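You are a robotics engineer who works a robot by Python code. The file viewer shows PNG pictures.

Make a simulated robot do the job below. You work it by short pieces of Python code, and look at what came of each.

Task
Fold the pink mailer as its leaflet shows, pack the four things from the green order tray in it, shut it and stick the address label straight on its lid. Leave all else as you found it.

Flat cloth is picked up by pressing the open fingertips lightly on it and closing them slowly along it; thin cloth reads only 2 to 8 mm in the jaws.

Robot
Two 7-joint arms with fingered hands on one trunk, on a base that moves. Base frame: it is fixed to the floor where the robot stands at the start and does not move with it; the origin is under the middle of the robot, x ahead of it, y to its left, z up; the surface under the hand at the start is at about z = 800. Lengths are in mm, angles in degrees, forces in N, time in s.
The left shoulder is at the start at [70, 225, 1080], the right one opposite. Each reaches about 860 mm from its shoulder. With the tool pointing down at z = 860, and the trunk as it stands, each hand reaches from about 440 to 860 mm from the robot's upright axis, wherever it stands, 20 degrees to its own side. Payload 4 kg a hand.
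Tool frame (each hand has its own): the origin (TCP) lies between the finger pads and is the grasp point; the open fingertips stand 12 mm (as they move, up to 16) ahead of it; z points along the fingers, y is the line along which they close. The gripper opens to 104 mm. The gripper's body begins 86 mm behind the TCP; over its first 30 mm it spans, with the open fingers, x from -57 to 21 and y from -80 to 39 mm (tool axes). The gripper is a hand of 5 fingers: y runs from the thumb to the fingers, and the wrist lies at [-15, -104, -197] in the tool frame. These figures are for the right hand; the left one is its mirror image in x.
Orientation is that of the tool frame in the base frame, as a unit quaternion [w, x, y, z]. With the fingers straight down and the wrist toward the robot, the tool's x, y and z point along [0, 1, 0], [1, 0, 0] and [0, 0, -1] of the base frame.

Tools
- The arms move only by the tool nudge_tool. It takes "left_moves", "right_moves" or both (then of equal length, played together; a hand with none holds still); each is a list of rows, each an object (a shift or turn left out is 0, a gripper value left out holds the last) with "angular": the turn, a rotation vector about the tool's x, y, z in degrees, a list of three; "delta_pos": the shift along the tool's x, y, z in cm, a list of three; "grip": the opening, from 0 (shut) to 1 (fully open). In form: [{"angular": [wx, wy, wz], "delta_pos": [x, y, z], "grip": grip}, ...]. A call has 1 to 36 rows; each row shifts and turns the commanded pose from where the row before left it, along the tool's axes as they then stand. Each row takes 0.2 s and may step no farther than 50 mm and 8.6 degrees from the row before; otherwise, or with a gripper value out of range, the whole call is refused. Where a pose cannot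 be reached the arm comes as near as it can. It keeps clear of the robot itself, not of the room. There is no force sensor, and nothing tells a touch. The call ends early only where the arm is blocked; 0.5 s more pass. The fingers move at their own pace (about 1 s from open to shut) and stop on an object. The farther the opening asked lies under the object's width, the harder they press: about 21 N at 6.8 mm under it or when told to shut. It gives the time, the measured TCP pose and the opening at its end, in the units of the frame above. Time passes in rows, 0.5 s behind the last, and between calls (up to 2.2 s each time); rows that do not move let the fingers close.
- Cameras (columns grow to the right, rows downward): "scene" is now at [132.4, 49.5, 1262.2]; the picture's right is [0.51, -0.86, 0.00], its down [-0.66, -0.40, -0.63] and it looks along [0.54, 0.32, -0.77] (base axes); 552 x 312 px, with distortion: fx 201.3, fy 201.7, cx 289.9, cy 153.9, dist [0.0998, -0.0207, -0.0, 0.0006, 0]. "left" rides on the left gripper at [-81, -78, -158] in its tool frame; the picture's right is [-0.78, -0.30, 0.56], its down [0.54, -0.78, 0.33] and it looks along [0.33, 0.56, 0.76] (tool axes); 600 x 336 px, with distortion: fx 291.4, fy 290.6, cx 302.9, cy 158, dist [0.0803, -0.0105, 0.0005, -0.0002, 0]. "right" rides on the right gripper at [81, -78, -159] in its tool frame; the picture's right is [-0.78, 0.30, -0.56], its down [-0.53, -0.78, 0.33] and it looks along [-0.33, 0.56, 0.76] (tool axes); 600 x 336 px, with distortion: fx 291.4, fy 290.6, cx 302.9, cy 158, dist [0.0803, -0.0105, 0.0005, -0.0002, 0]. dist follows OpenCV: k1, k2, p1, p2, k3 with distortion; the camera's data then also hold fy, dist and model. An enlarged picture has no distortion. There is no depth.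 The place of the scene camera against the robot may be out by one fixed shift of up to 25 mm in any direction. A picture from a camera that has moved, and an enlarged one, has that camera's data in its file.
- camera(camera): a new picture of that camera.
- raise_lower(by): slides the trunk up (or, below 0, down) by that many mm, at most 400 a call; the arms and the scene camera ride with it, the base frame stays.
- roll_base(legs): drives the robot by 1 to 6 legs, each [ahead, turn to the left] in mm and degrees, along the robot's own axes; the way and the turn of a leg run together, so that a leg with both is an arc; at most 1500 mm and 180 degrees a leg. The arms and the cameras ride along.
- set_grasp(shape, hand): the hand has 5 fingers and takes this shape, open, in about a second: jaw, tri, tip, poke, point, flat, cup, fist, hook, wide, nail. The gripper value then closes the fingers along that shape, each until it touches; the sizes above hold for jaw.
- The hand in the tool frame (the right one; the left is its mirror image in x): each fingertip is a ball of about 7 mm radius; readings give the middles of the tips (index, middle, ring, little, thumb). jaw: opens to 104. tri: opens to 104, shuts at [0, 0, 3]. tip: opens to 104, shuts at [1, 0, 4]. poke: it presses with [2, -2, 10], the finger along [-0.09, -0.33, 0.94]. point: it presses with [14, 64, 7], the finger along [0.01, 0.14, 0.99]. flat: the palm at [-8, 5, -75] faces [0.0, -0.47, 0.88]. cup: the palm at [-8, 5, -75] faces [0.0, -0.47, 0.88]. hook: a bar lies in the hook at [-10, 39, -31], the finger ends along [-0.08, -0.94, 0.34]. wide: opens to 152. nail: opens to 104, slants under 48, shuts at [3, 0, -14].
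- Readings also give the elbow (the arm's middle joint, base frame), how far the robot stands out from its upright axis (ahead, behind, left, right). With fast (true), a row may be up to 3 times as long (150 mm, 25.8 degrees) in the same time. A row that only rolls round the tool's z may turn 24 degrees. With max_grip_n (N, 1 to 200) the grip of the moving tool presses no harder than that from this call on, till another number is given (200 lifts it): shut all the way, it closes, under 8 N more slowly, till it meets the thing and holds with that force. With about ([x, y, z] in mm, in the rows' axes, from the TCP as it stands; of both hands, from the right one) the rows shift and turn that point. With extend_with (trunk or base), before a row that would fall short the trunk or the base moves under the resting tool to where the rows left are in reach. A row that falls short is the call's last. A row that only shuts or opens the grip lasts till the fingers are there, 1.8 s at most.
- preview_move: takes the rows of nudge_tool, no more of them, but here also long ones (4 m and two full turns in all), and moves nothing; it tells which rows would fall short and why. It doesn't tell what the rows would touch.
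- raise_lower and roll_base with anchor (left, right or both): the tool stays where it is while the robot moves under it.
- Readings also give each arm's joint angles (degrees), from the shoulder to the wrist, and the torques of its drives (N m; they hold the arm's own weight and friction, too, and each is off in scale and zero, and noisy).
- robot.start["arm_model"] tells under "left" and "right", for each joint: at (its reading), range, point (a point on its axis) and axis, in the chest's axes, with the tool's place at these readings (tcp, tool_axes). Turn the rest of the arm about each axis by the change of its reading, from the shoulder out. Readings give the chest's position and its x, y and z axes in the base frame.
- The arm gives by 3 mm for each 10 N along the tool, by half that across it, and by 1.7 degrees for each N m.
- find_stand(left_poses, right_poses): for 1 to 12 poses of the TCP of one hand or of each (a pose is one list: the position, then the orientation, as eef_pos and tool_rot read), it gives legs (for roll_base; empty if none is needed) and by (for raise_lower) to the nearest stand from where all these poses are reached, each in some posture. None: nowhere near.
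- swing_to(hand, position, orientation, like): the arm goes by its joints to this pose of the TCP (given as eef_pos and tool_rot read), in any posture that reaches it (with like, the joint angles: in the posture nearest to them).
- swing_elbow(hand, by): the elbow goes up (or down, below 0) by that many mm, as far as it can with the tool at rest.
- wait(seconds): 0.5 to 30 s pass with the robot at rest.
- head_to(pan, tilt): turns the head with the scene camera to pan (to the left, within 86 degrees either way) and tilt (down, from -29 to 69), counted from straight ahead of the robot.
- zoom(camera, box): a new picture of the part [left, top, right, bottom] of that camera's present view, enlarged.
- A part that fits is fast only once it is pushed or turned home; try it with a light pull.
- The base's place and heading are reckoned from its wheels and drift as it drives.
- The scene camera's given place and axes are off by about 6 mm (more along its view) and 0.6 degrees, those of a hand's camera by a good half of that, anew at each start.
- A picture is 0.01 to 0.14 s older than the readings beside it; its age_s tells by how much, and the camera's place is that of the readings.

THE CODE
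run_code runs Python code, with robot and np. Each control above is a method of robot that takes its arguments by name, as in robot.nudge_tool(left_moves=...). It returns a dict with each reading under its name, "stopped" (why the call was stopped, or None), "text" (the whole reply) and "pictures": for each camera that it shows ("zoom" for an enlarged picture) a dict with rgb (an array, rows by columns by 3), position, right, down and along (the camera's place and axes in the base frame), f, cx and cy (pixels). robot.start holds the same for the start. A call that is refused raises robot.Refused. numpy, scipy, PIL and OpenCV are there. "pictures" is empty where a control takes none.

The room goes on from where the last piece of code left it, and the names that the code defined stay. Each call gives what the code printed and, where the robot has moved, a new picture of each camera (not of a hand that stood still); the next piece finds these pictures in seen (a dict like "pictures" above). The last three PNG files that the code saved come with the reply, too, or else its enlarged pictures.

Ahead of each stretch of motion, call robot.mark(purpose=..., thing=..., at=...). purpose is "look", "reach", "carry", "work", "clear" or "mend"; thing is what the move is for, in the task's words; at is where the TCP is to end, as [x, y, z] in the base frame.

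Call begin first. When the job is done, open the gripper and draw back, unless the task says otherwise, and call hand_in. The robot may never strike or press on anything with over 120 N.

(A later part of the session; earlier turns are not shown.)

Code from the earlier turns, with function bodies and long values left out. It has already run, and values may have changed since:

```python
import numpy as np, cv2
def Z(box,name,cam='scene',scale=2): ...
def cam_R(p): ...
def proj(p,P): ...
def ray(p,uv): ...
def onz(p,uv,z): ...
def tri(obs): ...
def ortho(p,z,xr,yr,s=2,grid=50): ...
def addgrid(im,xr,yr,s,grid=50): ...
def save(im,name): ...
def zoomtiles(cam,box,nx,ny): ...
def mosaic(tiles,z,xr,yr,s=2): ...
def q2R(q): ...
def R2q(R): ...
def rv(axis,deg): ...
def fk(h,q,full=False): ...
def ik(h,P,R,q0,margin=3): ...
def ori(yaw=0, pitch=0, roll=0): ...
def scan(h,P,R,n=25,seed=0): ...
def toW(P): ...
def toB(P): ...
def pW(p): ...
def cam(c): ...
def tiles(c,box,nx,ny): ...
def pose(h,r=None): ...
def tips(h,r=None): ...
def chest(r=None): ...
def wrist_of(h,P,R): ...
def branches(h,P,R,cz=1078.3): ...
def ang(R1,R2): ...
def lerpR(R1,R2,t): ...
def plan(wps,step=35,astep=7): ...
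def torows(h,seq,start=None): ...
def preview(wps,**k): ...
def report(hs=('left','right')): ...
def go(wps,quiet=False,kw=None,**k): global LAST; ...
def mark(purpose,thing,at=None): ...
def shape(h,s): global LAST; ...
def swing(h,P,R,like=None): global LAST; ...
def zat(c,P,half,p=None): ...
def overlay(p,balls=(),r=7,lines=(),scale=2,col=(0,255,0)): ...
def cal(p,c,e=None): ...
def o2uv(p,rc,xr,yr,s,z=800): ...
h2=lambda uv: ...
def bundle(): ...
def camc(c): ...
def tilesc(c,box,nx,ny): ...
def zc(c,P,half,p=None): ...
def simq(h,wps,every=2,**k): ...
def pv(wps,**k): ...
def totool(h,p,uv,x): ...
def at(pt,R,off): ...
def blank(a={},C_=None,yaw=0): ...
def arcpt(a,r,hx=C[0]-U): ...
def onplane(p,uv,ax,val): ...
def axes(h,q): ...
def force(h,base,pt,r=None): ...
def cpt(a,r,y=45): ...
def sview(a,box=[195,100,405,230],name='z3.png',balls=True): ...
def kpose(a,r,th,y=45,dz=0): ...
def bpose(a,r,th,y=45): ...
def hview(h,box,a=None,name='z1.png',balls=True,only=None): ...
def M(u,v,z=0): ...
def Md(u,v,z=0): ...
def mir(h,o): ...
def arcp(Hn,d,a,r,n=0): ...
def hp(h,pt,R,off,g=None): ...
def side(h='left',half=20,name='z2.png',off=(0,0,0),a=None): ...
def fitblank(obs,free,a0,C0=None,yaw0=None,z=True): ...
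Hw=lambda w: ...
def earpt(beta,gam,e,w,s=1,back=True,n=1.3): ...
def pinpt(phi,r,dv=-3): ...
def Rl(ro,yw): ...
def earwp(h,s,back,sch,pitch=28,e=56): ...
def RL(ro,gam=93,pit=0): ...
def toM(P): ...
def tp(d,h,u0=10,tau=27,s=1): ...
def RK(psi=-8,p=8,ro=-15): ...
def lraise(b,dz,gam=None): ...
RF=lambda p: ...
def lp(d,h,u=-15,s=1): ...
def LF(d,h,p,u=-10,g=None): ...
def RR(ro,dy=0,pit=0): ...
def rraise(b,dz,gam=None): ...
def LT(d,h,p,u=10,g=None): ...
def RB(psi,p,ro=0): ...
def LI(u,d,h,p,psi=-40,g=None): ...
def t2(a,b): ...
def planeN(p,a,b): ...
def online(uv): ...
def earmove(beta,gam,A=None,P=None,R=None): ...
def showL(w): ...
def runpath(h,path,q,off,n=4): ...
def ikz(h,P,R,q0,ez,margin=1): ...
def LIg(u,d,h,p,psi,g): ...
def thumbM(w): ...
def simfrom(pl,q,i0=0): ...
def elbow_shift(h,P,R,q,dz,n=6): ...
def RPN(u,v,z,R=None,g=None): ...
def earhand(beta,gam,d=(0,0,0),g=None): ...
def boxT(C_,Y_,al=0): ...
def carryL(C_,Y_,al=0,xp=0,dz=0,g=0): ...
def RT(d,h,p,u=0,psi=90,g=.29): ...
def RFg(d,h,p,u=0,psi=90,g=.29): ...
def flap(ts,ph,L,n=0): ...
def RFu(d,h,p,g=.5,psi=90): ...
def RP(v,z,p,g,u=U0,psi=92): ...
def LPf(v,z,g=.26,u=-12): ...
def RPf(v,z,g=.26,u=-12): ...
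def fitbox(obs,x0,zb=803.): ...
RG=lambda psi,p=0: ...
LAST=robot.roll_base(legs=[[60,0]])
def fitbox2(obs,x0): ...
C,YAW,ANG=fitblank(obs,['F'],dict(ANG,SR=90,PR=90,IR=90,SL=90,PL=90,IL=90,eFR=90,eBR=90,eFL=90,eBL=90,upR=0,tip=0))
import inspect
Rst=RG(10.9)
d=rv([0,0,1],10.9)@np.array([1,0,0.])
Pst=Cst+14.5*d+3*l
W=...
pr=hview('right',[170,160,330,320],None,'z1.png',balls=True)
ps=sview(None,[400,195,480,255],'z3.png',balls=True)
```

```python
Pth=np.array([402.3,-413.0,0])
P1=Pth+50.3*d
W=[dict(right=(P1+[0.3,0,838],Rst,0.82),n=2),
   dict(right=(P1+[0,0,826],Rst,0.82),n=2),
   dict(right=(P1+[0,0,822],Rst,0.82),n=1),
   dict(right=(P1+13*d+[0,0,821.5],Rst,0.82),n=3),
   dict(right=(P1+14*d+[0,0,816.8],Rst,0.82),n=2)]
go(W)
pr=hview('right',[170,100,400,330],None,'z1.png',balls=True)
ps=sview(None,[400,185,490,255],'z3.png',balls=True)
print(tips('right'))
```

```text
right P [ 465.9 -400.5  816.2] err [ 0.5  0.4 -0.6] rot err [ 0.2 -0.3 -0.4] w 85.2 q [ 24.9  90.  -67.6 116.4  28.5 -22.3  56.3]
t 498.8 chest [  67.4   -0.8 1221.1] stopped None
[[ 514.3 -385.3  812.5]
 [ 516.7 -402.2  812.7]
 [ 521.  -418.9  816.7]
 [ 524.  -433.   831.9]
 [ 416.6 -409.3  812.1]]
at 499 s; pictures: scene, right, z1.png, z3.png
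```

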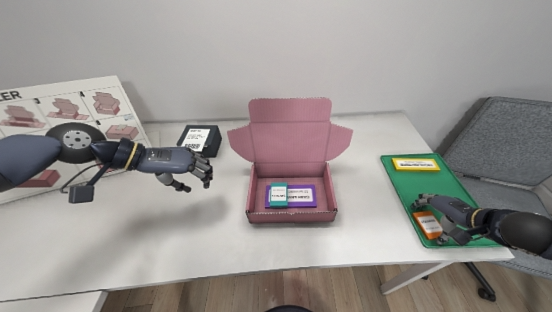

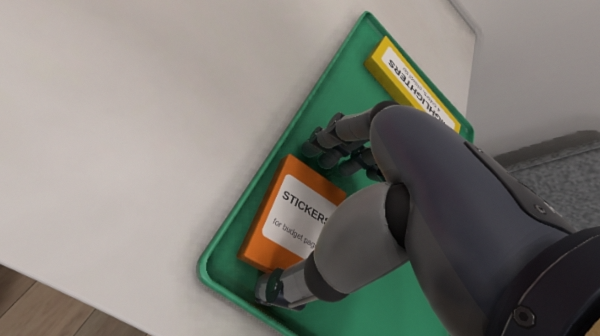

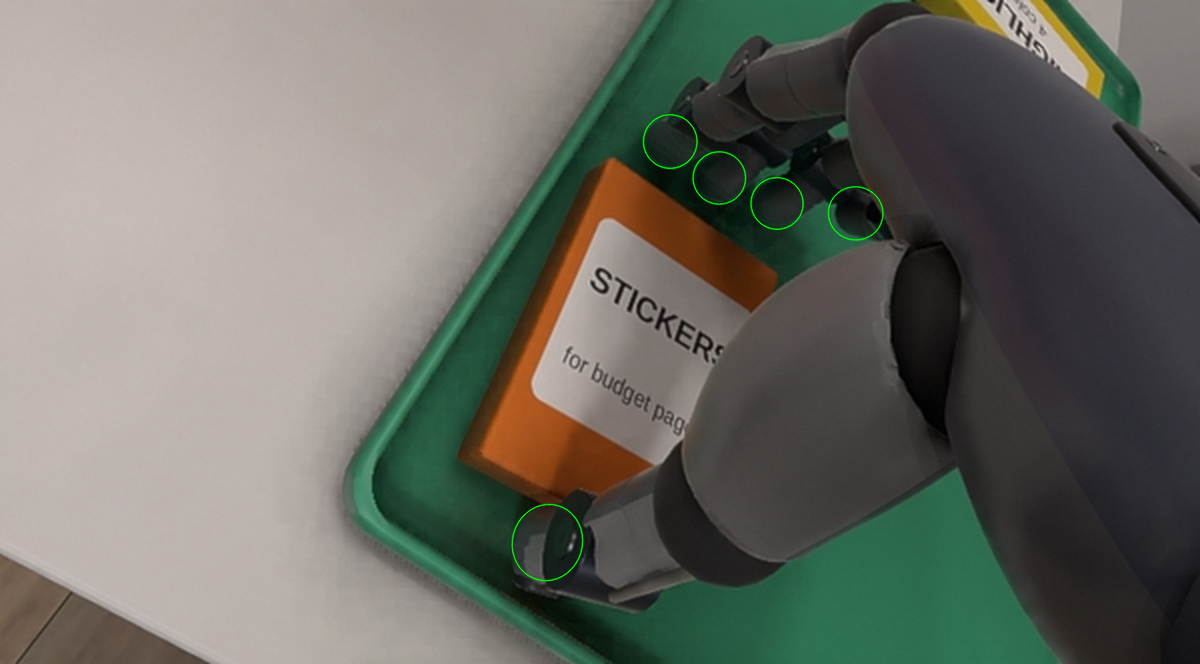

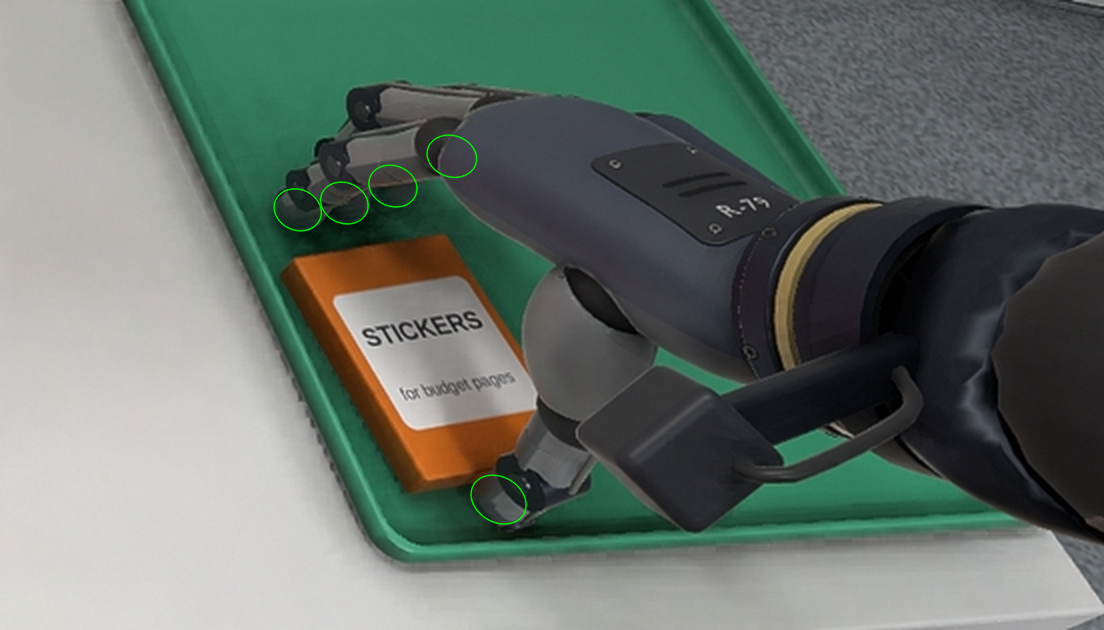

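```python
Pst2=P1+13*d+[0,0,817.5]
go([dict(right=(Pst2,Rst,0.52),n=3)],kw=dict(max_grip_n=15))
pr=hview('right',[170,100,400,330],None,'z1.png',balls=True)
print(tips('right'))
```

```text
right P [ 465.9 -400.8  817.1] err [ 1.5  0.2 -0.4] rot err [ 0.3 -0.3 -0.5] w 69.6 q [ 25.   90.1 -67.5 116.4  28.6 -22.4  56.2]
t 500.4 chest [  67.4   -0.7 1221.1] stopped None
[[ 508.2 -386.8  812.9]
 [ 510.3 -403.9  814.3]
 [ 511.5 -420.4  816.8]
 [ 510.5 -434.9  828.4]
 [ 424.1 -407.4  814.9]]
at 500 s; pictures: scene, right, z1.png
```

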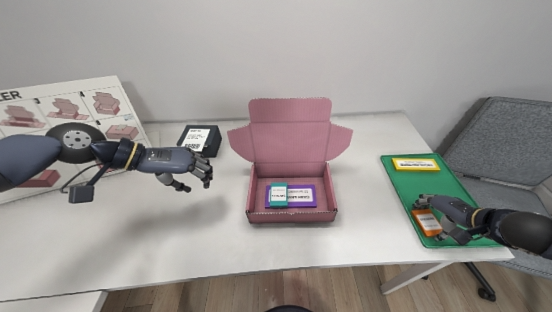

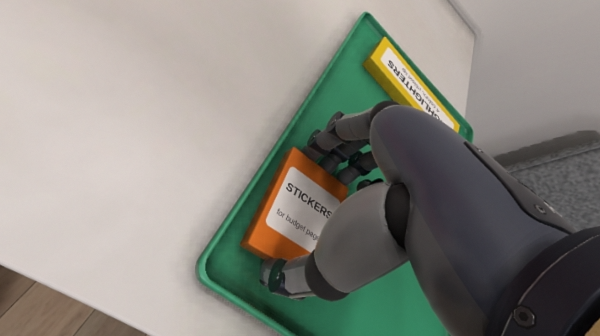

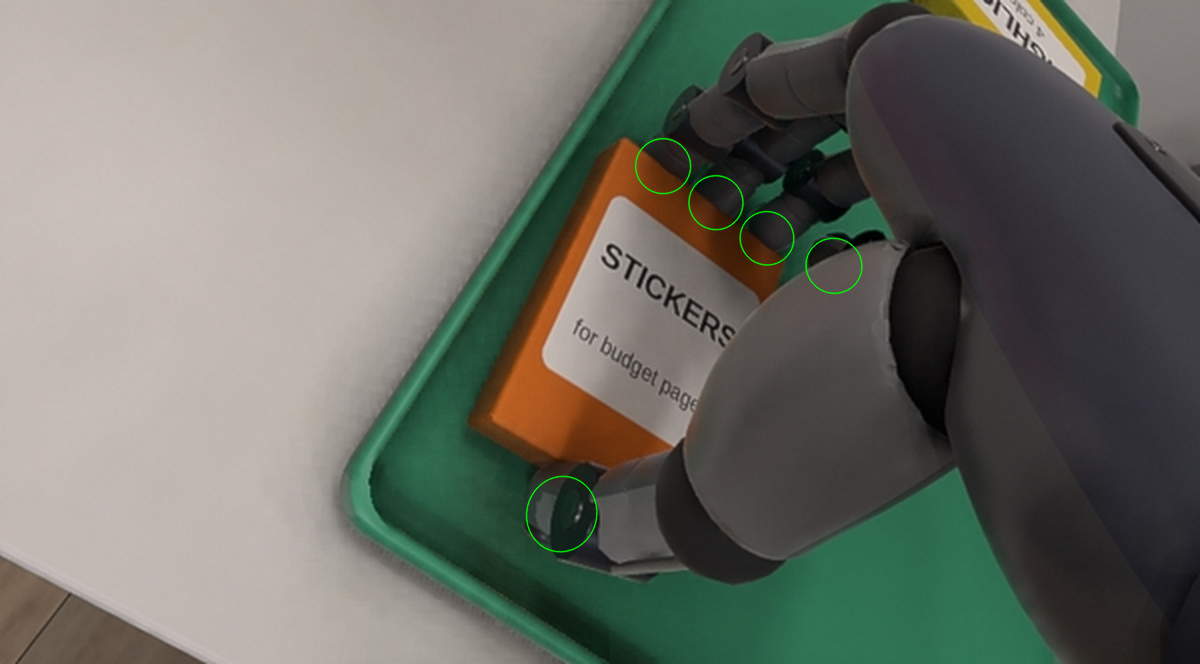

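```python
Rpl2=RG(YAW+4)
W=[dict(right=(Pst2+[0,0,25],Rst,None),step=14),
   dict(right=(Pst2+[15,35,85],Rst,None),step=30),
   dict(right=(M(-25,-230,122),Rpl2,None),step=42),
   dict(right=(M(-5,-90,122),Rpl2,None),step=45),
   dict(right=(M(-3,-42,100),Rpl2,None),step=30),
   dict(right=(M(-3,-38,65),Rpl2,None),step=20),
   dict(right=(M(-3,-38,40),Rpl2,None),step=14)]
r=pv(W)
mark('carry','STICKERS box from the order tray',M(-3,-38,24))
go(W)
pr=hview('right',[150,60,450,330],None,'z1.png',balls=False)
```

```text
19 rows; every row is in reach
right P [548.1 -46.4 843.8] err [1.8 0.2 1.4] rot err [ 0.3 -0.2  0. ] w 68.8 q [ 44.   28.7 -72.2 113.   16.1 -84.4  69.2]
t 504.6 chest [  67.4   -0.8 1221.2] stopped None
at 505 s; pictures: scene, right, z1.png
```

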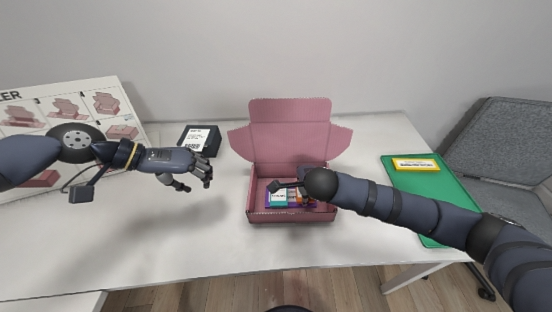

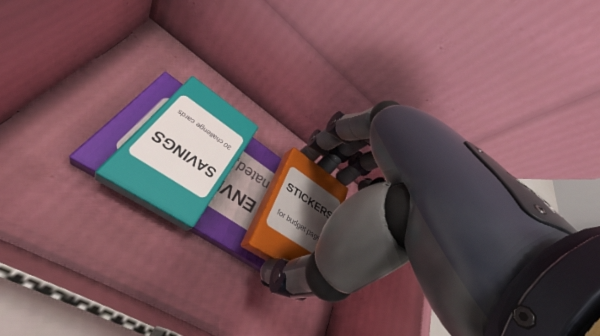

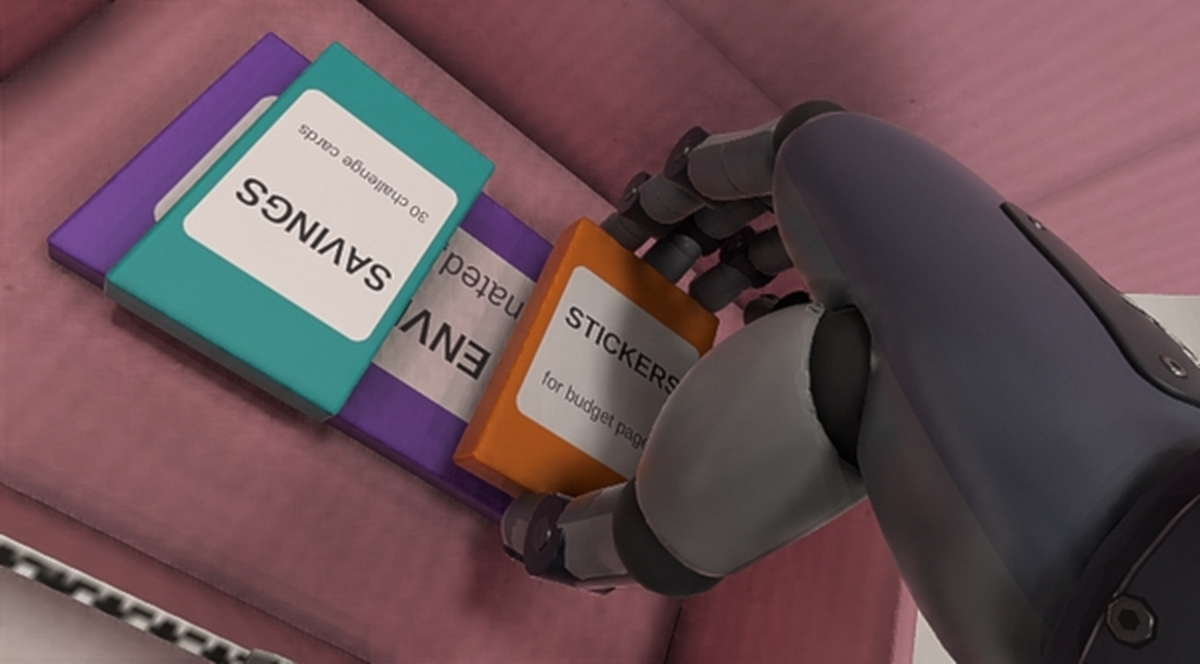

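```python
go([dict(right=(M(-3,-38,29),Rpl2,None),step=10),dict(right=(M(-3,-38,24),Rpl2,None),n=2)])
mark('clear','STICKERS box from the order tray',M(-3,-38,24))
go([dict(right=(None,None,0.82),n=2)])
pr=hview('right',[150,60,450,330],None,'z1.png',balls=False)
Rhl=RG(-0.9); Phl=np.array([679.5,-453,0])
W=[dict(right=(M(-2,-38,52),Rpl2,None),step=16),
   dict(right=(M(-2,-42,100),Rpl2,None),step=28),
   dict(right=(M(-2,-110,120),Rpl2,None),step=40),
   dict(right=(M(20,-270,118),RG(0),0.7),step=45),
   dict(right=(Phl+[-15,25,885],Rhl,0.62),step=42),
   dict(right=(Phl+[0,0,848],Rhl,0.62),step=22)]
simq('right',W,3); r=pv(W)
```

```text
right P [549.5 -46.8 828.2] err [ 3.2 -0.3  1.8] rot err [ 0.3 -0.2  0. ] w 68.8 q [ 43.3  28.6 -73.7 111.2  14.8 -82.1  70. ]
t 505.7 chest [  67.4   -0.6 1221.2] stopped None
right P [549.2 -46.8 828. ] err [ 2.9 -0.3  1.6] rot err [ 0.3 -0.2  0. ] w 84.4 q [ 43.3  28.6 -73.6 111.1  14.8 -82.1  70. ]
t 507.0 chest [  67.5   -0.5 1221.1] stopped None
0 [546.8 -46.5 840.4] [ 44.3  28.4 -73.1 112.4  16.  -84.1  69.6] e0 elb [ 350.6 -365.9 1010.8]
3 [547.4 -50.5 902.4] [ 49.3  28.8 -69.  118.2  22.7 -91.9  68. ] e0 elb [ 368.  -368.2 1031.8]
6 [ 555.2 -158.4  921.9] [ 48.   47.4 -61.9 124.5  31.7 -83.5  62.5] e0 elb [ 319.1 -456.8 1069.8]
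9 [ 574.2 -278.   920.4] [ 44.9  64.8 -57.  120.   40.6 -68.   55.3] e0 elb [ 254.9 -517.3 1118.5]
12 [ 628.4 -368.   899.2] [ 45.6  66.9 -56.4 101.7  50.2 -54.7  39.1] e0 elb [ 248.7 -522.7 1127.4]
15 [ 669.5 -436.3  872.7] [ 47.1  63.2 -56.4  83.   59.5 -47.1  22.3] e0 elb [ 264.6 -513.  1117.9]
17 [ 679.5 -453.   848. ] [ 46.6  60.6 -56.8  75.8  61.9 -43.5  16.9] e0 elb [ 273.1 -505.1 1107.7]
18 rows; every row is in reach
at 507 s; pictures: scene, right, z1.png
```

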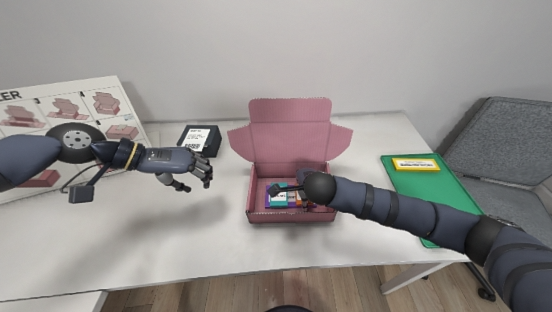

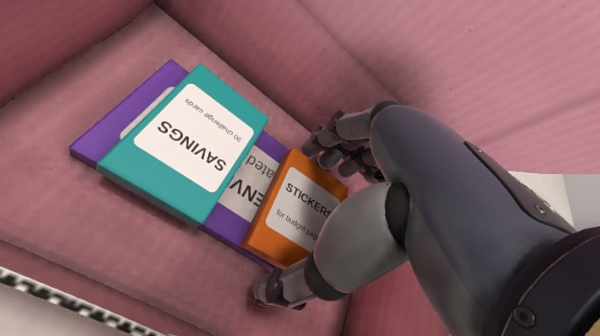

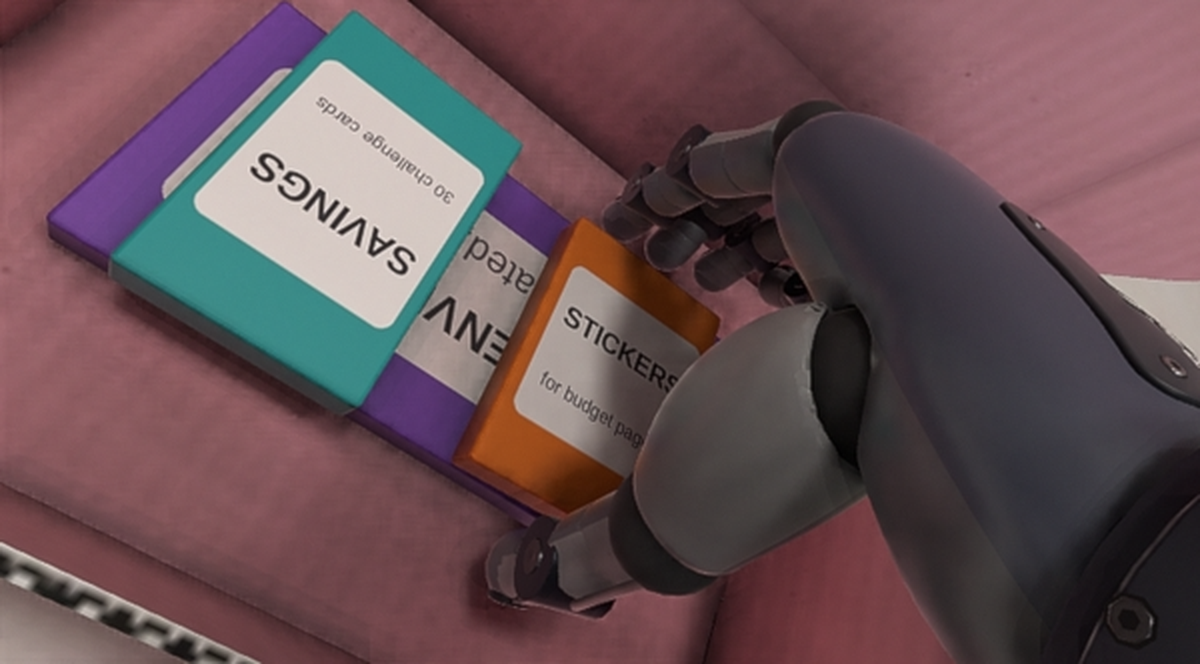

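```python
W[3]=dict(right=(M(10,-265,118),RG(0),0.7),step=45)
mark('reach','HIGHLIGHTERS box on the order tray',Phl+[0,0,817])
go(W)
pr=hview('right',[150,60,450,330],None,'z1.png',balls=True)
ps=sview(None,[370,135,470,200],'z3.png',balls=True)
print(tips('right'))
```

```text
right P [ 679.6 -453.2  847.9] err [ 0.1 -0.2 -0.1] rot err [ 0.3 -0.4 -0.1] w 65.3 q [ 45.9  61.  -55.8  76.4  62.  -43.5  16.9]
t 511.1 chest [  69.5    0.7 1220.2] stopped None
[[ 719.  -448.   844.8]
 [ 718.6 -464.6  844.3]
 [ 719.  -482.2  848.3]
 [ 720.7 -495.2  860.4]
 [ 639.9 -452.7  844.1]]
at 511 s; pictures: scene, right, z1.png, z3.png
```

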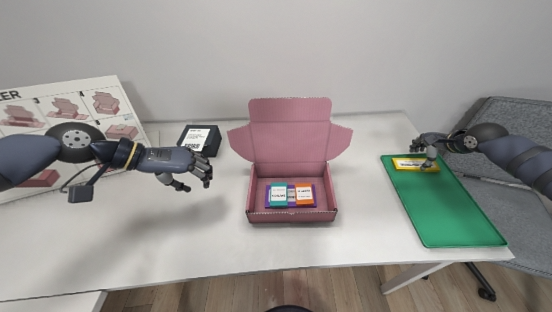

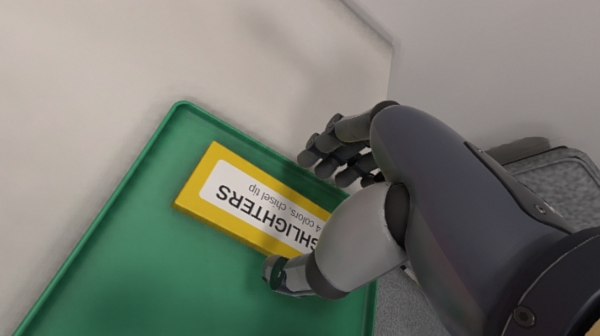

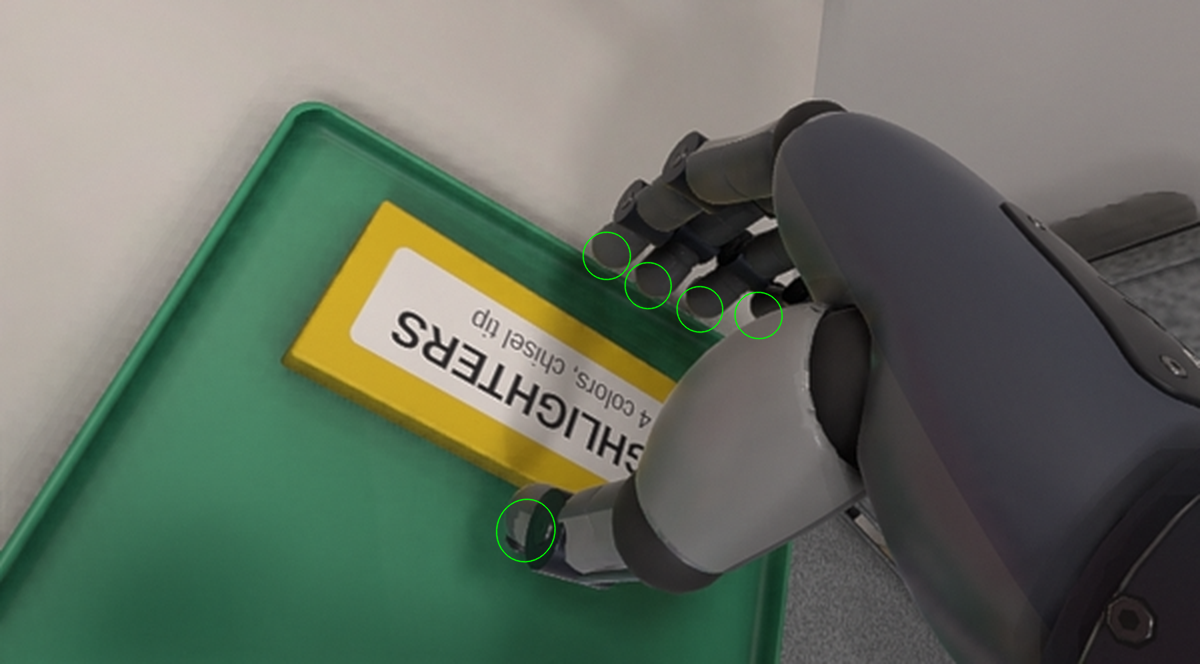

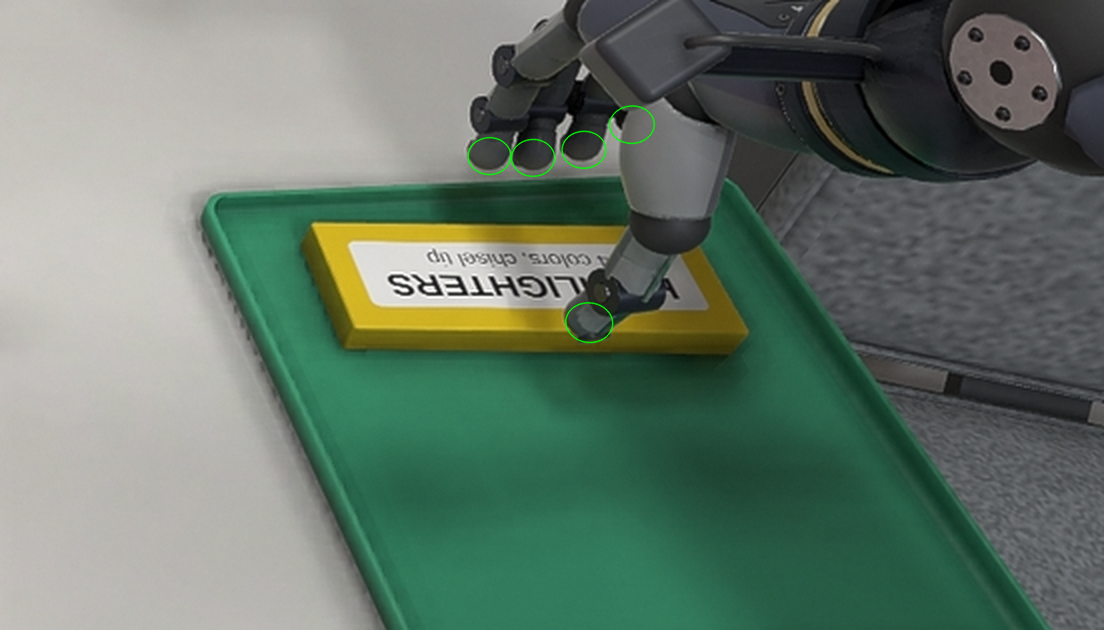

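```python
for a,b in [((387,200),(314,224)),((291,347),(354,329)),((308,104),(211,198))]:
    print(tri([(pr,h2(a)),(ps,h2(b))]))
print(onz(ps,h2((748,333)),820),onz(ps,h2((354,329)),820))
for uv in [(500,213),(580,262)]: print(onz(pr,h2(uv),810))
```

```text
(array([ 711.2, -389.1,  815.7]), [1.2729971048330895, 1.2729971048328617])
(array([ 661.1, -387.6,  814. ]), [1.329460687512934, 1.3294606875128445])
(array([ 727.8, -355.9,  811.3]), [0.660599667598344, 0.6605996675982483])
[ 653.4 -528.5  820. ] [ 655.4 -384.4  820. ]
[ 733.5 -422.2  810. ]
[ 734.3 -455.3  810. ]
at 511 s; pictures: none, as the robot has not moved
```

```python
Phl=np.array([682,-454,815.8])
go([dict(right=(Phl+[0,0,8],Rhl,0.62),step=14),dict(right=(Phl,Rhl,0.62),n=2),dict(right=(Phl,Rhl,0.3),n=3)],kw=dict(max_grip_n=15))
pr=hview('right',[150,60,450,330],None,'z1.png',balls=True)
print(tips('right'))
```

```text
right P [ 681.8 -454.1  815.8] err [-0.2 -0.1  0. ] rot err [ 0.1 -0.3  0. ] w 45.7 q [ 45.2  58.7 -58.4  71.9  62.1 -39.1  15.8]
t 513.4 chest [  69.4    0.8 1220.1] stopped None
[[ 712.2 -448.3  811.8]
 [ 713.2 -465.2  812.3]
 [ 712.8 -482.8  816.3]
 [ 708.5 -497.6  828.8]
 [ 651.5 -452.3  812.6]]
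at 513 s; pictures: scene, right, z1.png
```

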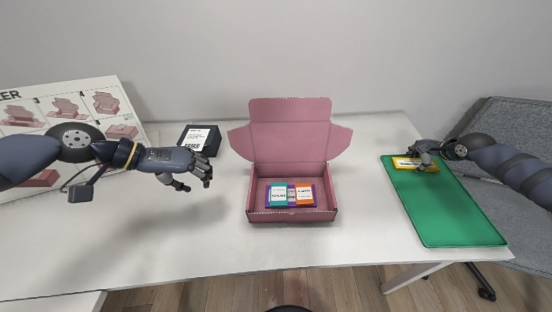

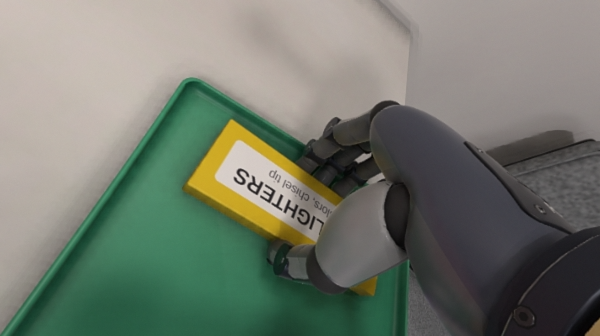

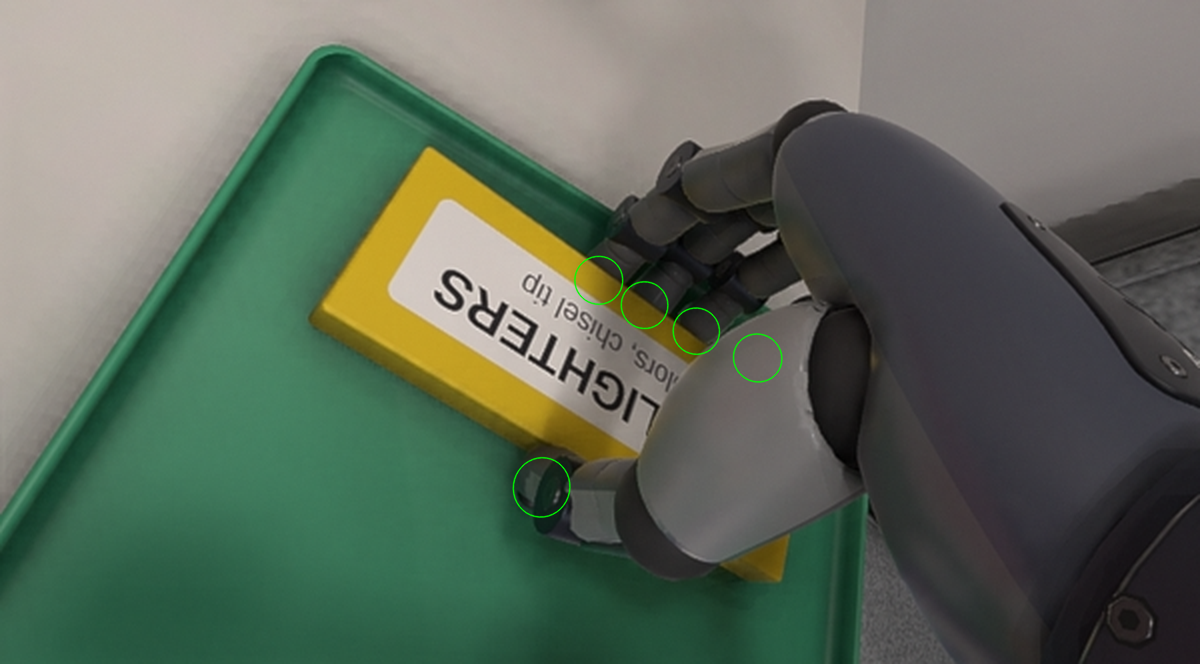

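```python
Rpl3=RG(YAW)
W=[dict(right=(Phl+[0,0,25],Rhl,None),step=14),
   dict(right=(Phl+[-35,30,85],Rhl,None),step=30),
   dict(right=(M(15,-300,122),Rpl3,None),step=42),
   dict(right=(M(-3,-170,124),Rpl3,None),step=45),
   dict(right=(M(-3,-30,122),Rpl3,None),step=45),
   dict(right=(M(-3,3,100),Rpl3,None),step=25),
   dict(right=(M(-3,5,75),Rpl3,None),step=20),
   dict(right=(M(-3,5,54),Rpl3,None),step=14)]
r=pv(W)
mark('carry','HIGHLIGHTERS box from the order tray',M(-3,5,39))
go(W)
pr=hview('right',[120,60,450,330],None,'z1.png',balls=False)
```

```text
22 rows; every row is in reach
right P [547.1  -2.5 857.7] err [1.7 1.  1.3] rot err [ 0.6 -0.2 -0.2] w 45.0 q [ 47.7  20.4 -75.  109.7  15.6 -91.7  75.7]
t 518.3 chest [  69.6    0.8 1220.6] stopped None
at 518 s; pictures: scene, right, z1.png
```

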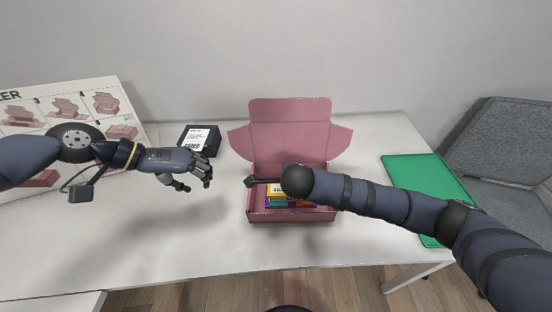

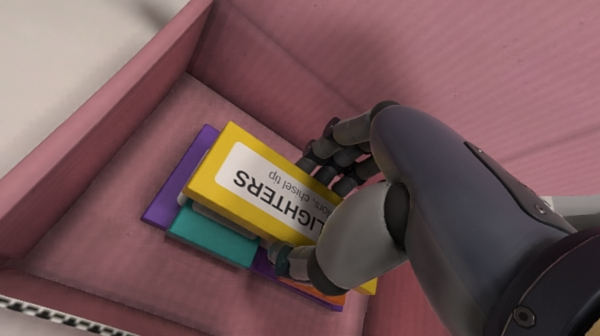

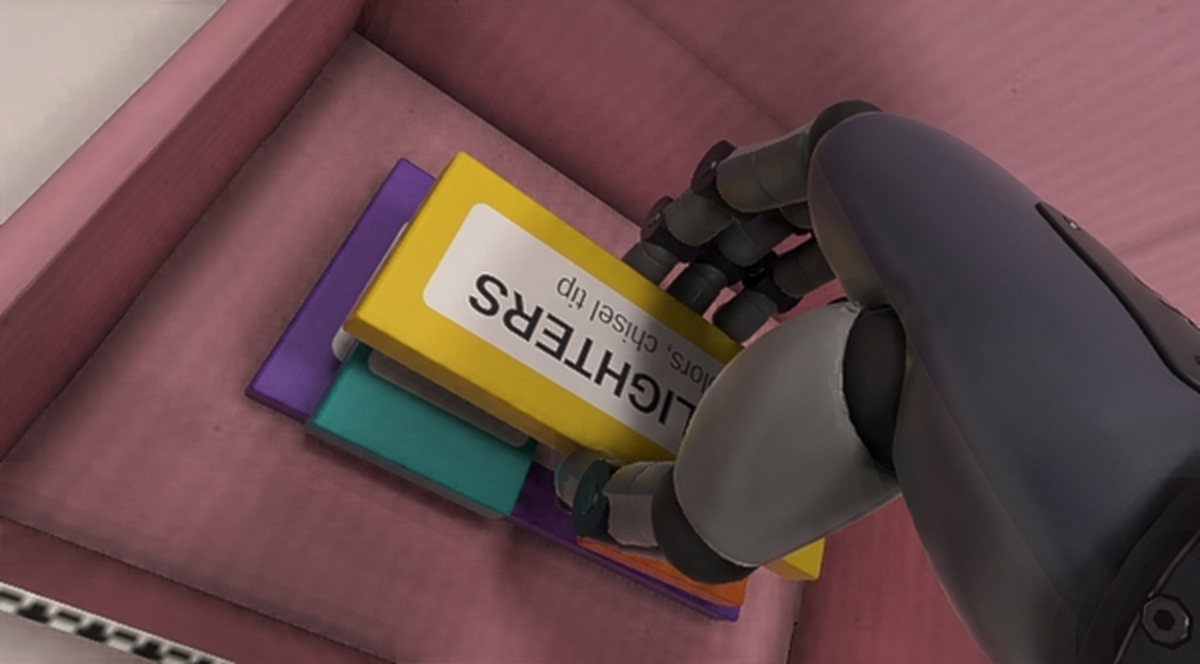

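```python
go([dict(right=(M(-3,5,44),Rpl3,None),step=10),dict(right=(M(-3,5,38.5),Rpl3,None),n=2)])
pr=hview('right',[120,60,450,330],None,'z1.png',balls=False)
```

```text
right P [547.3  -3.4 842.9] err [1.9 0.2 2. ] rot err [ 0.6 -0.2 -0.2] w 44.6 q [ 46.3  20.5 -75.7 108.3  14.  -89.6  76. ]
t 519.2 chest [  69.4    0.9 1220.6] stopped None
at 519 s; pictures: scene, right, z1.png
```

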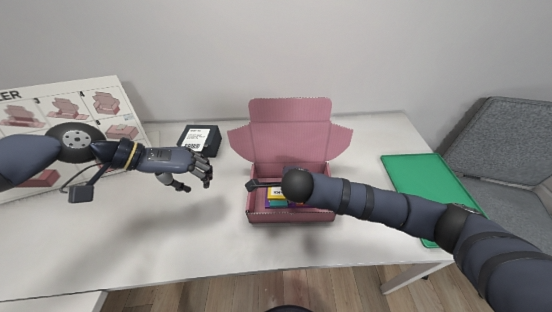

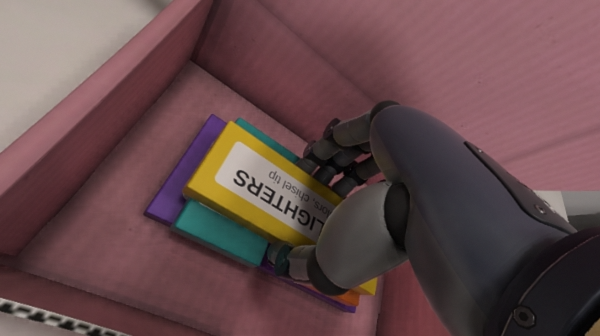

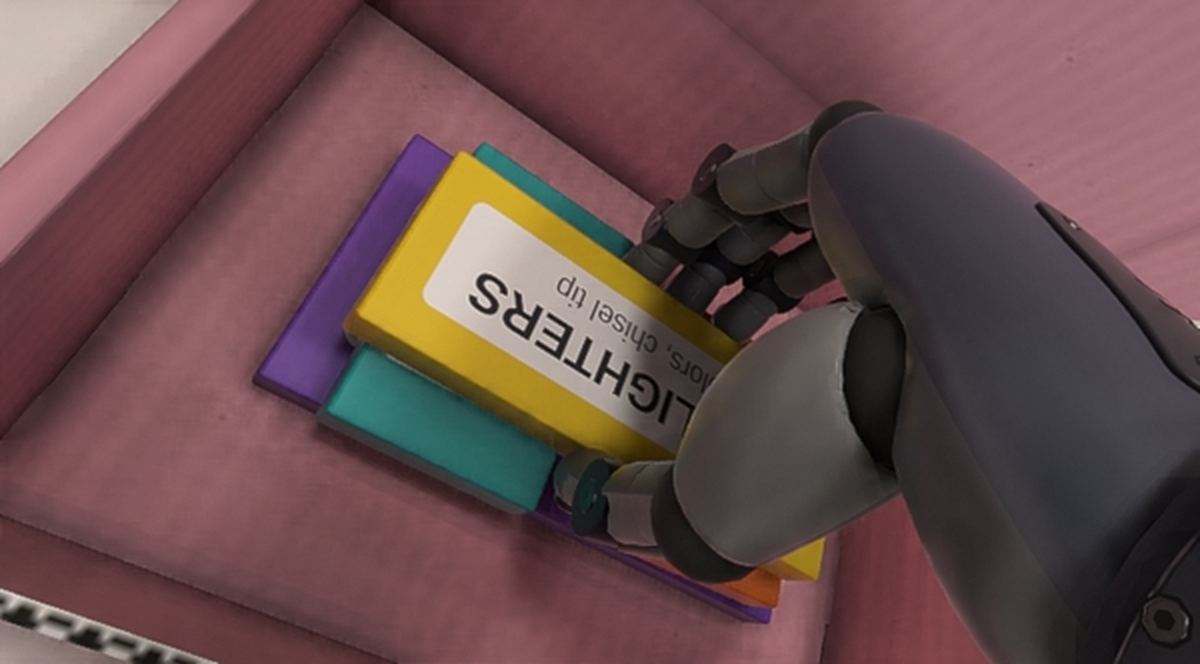

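```python
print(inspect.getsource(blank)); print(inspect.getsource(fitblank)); print(ANG)
for j in robot.start['arm_model']['right']['joints'] if 'joints' in robot.start['arm_model']['right'] else []: print(j)
print(str(robot.start['arm_model']['right'])[:1500])
ps=sview(ANG,[215,85,365,235],'z3.png',balls=False)
```

```text
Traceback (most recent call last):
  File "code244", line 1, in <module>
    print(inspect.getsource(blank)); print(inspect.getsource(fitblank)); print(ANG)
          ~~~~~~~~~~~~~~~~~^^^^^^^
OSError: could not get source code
at 519 s; pictures: none, as the robot has not moved
```

```python
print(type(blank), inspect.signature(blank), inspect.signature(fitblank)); print(ANG)
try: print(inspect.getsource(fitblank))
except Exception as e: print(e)
print(str(robot.start['arm_model']['right'])[:1500])
B=blank(ANG,C,YAW)
for k in ['B','lid','flap','wL','wR']:
    print(k,np.array([toM(x) for x in B[k]]))
print(blank.T.keys())
ps=sview(ANG,[215,85,365,235],'z3.png',balls=False)
```

```text
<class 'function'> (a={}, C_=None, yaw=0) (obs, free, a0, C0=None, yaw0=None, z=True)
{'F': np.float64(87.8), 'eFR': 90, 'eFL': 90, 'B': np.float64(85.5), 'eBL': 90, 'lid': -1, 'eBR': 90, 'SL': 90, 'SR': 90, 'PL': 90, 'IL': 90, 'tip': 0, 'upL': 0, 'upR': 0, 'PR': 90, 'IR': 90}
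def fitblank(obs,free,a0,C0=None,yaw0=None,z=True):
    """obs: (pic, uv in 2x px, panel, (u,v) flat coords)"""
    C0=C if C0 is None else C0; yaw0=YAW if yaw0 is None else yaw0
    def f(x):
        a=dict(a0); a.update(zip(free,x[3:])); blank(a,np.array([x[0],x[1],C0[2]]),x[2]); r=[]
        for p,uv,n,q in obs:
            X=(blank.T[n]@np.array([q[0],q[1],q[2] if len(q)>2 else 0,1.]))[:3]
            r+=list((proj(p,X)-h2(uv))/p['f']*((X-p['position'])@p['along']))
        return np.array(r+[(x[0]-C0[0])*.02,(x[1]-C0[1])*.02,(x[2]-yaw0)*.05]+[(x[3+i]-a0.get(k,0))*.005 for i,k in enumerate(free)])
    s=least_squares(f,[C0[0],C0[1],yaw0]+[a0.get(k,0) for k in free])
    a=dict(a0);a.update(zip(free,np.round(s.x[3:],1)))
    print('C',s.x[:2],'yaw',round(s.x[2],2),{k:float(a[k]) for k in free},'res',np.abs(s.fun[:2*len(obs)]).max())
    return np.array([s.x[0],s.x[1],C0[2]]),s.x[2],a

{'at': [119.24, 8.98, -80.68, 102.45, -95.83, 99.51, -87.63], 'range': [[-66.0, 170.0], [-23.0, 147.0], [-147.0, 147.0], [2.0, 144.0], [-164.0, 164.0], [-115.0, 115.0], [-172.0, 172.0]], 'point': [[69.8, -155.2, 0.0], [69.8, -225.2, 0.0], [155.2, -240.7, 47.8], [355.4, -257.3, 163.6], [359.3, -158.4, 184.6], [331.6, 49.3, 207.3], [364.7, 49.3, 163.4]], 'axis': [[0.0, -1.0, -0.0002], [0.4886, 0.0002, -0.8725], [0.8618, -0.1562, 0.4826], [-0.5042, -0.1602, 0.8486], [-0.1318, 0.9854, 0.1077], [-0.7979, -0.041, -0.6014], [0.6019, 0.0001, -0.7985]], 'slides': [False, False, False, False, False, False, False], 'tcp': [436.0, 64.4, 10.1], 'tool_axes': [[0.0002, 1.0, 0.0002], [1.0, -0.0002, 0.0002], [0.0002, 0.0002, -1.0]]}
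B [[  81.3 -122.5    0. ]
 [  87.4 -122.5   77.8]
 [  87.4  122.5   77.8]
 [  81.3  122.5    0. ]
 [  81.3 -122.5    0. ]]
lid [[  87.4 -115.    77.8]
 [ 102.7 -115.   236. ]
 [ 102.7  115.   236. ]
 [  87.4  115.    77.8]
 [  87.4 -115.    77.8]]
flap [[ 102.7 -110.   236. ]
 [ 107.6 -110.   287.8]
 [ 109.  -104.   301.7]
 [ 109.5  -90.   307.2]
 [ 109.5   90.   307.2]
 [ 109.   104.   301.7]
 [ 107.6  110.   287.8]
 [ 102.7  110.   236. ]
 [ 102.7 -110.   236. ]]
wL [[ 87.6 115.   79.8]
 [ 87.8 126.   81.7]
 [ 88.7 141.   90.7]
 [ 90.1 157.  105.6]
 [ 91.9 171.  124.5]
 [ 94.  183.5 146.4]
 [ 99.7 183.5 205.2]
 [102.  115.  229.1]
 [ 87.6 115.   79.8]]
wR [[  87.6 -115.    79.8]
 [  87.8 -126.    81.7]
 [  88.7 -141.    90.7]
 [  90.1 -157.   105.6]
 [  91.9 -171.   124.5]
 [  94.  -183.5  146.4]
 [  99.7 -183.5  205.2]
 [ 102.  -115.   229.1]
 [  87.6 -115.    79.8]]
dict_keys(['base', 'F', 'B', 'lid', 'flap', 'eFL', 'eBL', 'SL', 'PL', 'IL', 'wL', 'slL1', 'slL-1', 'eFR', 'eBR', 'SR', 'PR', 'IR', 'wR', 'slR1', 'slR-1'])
at 519 s; pictures: z3.png
```

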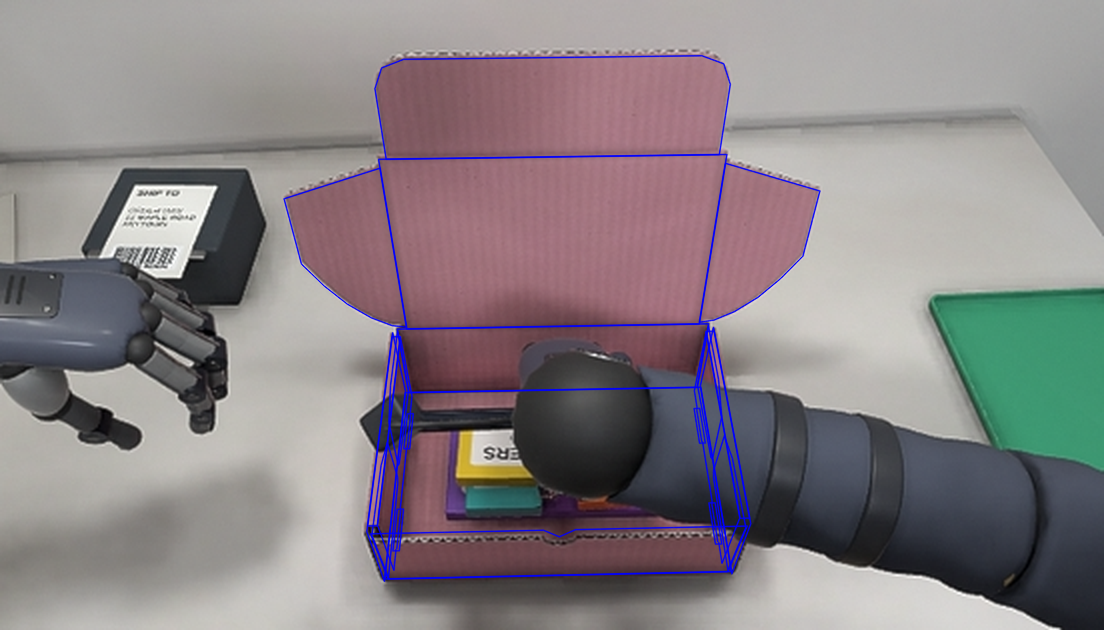

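```python
ANG['F']=85
HU,HZ=87.4,77.8
def flapP(lean,a,r=48,v=-10,p=None,g=0,psi=0):
    p=a if p is None else p
    s,c=np.sin(np.radians(lean)),np.cos(np.radians(lean)); sa,ca=np.sin(np.radians(a)),np.cos(np.radians(a))
    cr=np.array([HU+159*s,HZ+159*c])
    q=cr+r*np.array([-sa,ca])+1.35*np.array([ca,sa])
    R=RB(psi,p); return (M(q[0],v,q[1])-3*R[:,2],R,g)
for p0 in (8,15):
  W=[dict(right=(M(-2,5,90),Rpl3,0.62)),dict(right=(M(15,-10,200),RB(0,12),0.5)),dict(right=(M(55,-10,310),RB(0,p0+5),0.5)),dict(right=flapP(5.5,-5.5,p=p0,g=0.5))]+[dict(right=flapP(6+a*0.05,a)) for a in (25,45,65,85)]
  simq('right',W,2); print()
```

```text
0 [545.9  -3.5 866.6] [ 48.2  20.3 -74.4 110.7  16.4 -93.2  75. ] e0 elb [ 378.4 -320.7 1013.6]
2 [550.7  -7.2 919.9] [ 52.1  20.4 -71.7 115.8  18.3 -98.8  74.2] e0 elb [ 392.4 -321.5 1031.4]
4 [559.4 -14.5 974.9] [  56.3   21.   -69.7  120.8   17.7 -103.    73.7] e0 elb [ 405.1 -325.2 1051.8]
6 [ 573.7  -17.9 1029.9] [  61.6   20.2  -65.8  121.7   20.7 -106.3   71.4] e0 elb [ 421.1 -321.  1077.3]
8 [ 593.7  -17.5 1084.9] [  67.7   18.   -60.6  118.    26.3 -108.6   67.7] e0 elb [ 438.4 -309.8 1108.6]
10 [ 630.3  -16.7 1100.7] [  70.7   16.5  -58.1  109.    29.8 -105.1   63. ] e0 elb [ 445.9 -302.  1124.3]
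12 [ 649.8  -16.3 1087.6] [  69.2   17.3  -60.1  107.5   25.6 -100.1   62.8] e0 elb [ 442.2 -306.1 1116.4]
14 [ 635.8  -16.6 1084.7] [ 66.3  20.2 -65.5 116.6  12.8 -98.5  68.1] e0 elb [ 431.9 -321.5 1101.1]
16 [ 627.8  -16.8 1078. ] [ 62.9  22.9 -73.6 122.   -5.4 -95.6  73.9] e0 elb [ 419.1 -335.1 1083.6]
18 [ 621.2  -16.9 1069.7] [ 59.5  24.7 -82.5 122.9 -25.6 -93.   80.3] e0 elb [ 406.2 -344.1 1066.5]
20 [ 616.   -17.  1059.9] [ 56.6  25.3 -90.7 119.  -45.7 -91.8  88.1] e0 elb [ 395.4 -347.4 1051.6]
22 [ 614.5  -17.1 1048.3] [ 54.6  24.4 -97.3 110.4 -63.4 -93.   97.1] e0 elb [ 389.7 -342.4 1039.8]
23 [ 613.7  -17.1 1042.5] [ 53.9  23.2 -99.8 104.9 -71.  -94.8 101.6] e0 elb [ 388.6 -336.3 1034.5]

0 [545.9  -3.5 866.6] [ 48.2  20.3 -74.4 110.7  16.4 -93.2  75. ] e0 elb [ 378.4 -320.7 1013.6]
2 [550.7  -7.2 919.9] [ 52.1  20.4 -71.7 115.8  18.3 -98.8  74.2] e0 elb [ 392.4 -321.5 1031.4]
4 [559.4 -14.5 974.9] [  56.3   21.   -69.7  120.8   17.7 -103.    73.7] e0 elb [ 405.1 -325.2 1051.8]
6 [ 573.7  -17.9 1029.9] [  61.4   20.5  -66.7  122.5   18.7 -105.9   72. ] e0 elb [ 420.  -322.7 1076.3]
8 [ 593.7  -17.5 1084.9] [  67.1   19.1  -63.3  121.    20.7 -107.2   69.3] e0 elb [ 435.3 -315.6 1105. ]
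10 [ 630.1  -16.7 1100.7] [  69.6   18.3  -61.2  113.6   23.1 -102.9   65.5] e0 elb [ 441.5 -311.3 1118.5]
12 [ 646.2  -16.4 1086.9] [ 68.1  19.1 -63.1 112.   19.1 -98.5  65.8] e0 elb [ 437.3 -315.4 1110.2]
14 [ 631.8  -16.7 1081.3] [ 64.9  21.8 -69.6 119.8   4.2 -97.   71.2] e0 elb [ 426.  -329.4 1093.7]
16 [ 623.8  -16.9 1074.6] [ 61.5  24.  -78.3 123.2 -15.2 -94.4  77.2] e0 elb [ 413.2 -340.4 1076.5]
18 [ 618.6  -17.  1064.8] [ 58.3  25.2 -87.1 121.5 -35.7 -92.3  84.3] e0 elb [ 401.1 -346.7 1060. ]
20 [ 615.2  -17.1 1054.1] [ 55.9  25.  -94.6 115.2 -54.7 -92.2  92.7] e0 elb [ 392.8 -346.  1046.7]
22 [ 613.7  -17.1 1042.5] [  54.2   23.2 -100.2  104.9  -70.8  -95.1  101.7] e0 elb [ 389.5 -336.1 1035.6]
at 519 s; pictures: none, as the robot has not moved
```

```python
mark('clear','HIGHLIGHTERS box from the order tray',M(-3,5,38))
go([dict(right=(M(-3,5,37.5),Rpl3,None),n=1),dict(right=(None,None,0.62),n=2)],kw=dict(max_grip_n=200))
Pf0=flapP(5.5,-5.5,p=6,g=0.4)
W=[dict(right=(M(-2,5,62),Rpl3,0.62),step=14),
   dict(right=(M(0,3,110),RB(0,3),0.58),step=30),
   dict(right=(M(20,-5,215),RB(0,14),0.45),step=42),
   dict(right=(M(55,-10,312),RB(0,22),0.4),step=40),
   dict(right=(M(80,-10,326),RB(0,20),0.4),step=30),
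   dict(right=(M(103,-10,320),RB(0,14),0.4),step=25),
   dict(right=Pf0,step=14)]
r=pv(W)
mark('reach','front flap of the mailer lid',Pf0[0])
go(W)
pr=hview('right',[150,60,450,330],ANG,'z1.png',balls=True,only=['flap','lid'])
ps=sview(ANG,[215,65,365,235],'z3.png',balls=True)
print([toM(t) for t in tips('right')])
```

```text
right P [547.6  -2.6 841.2] err [2.2 0.9 1.3] rot err [ 0.6 -0.2 -0.2] w 64.2 q [ 46.3  20.5 -75.8 108.2  13.9 -89.5  76. ]
t 520.6 chest [  69.5    1.  1220.6] stopped None
15 rows; every row is in reach
right P [ 658.4  -18.5 1091.5] err [ 1.5 -2.4  2.4] rot err [ 0.  -0.2 -0.2] w 42.2 q [  71.2   15.3  -57.3  100.5   32.5 -101.5   59.4]
t 524.1 chest [  67.3    1.  1222.2] stopped None
[array([137.4,  -6.3, 287.6]), array([137.9, -23.5, 288.4]), array([138.7, -39.5, 292.4]), array([139.2, -55.2, 304.5]), array([ 81.1, -12.8, 283.6])]
at 524 s; pictures: scene, right, z1.png, z3.png
```

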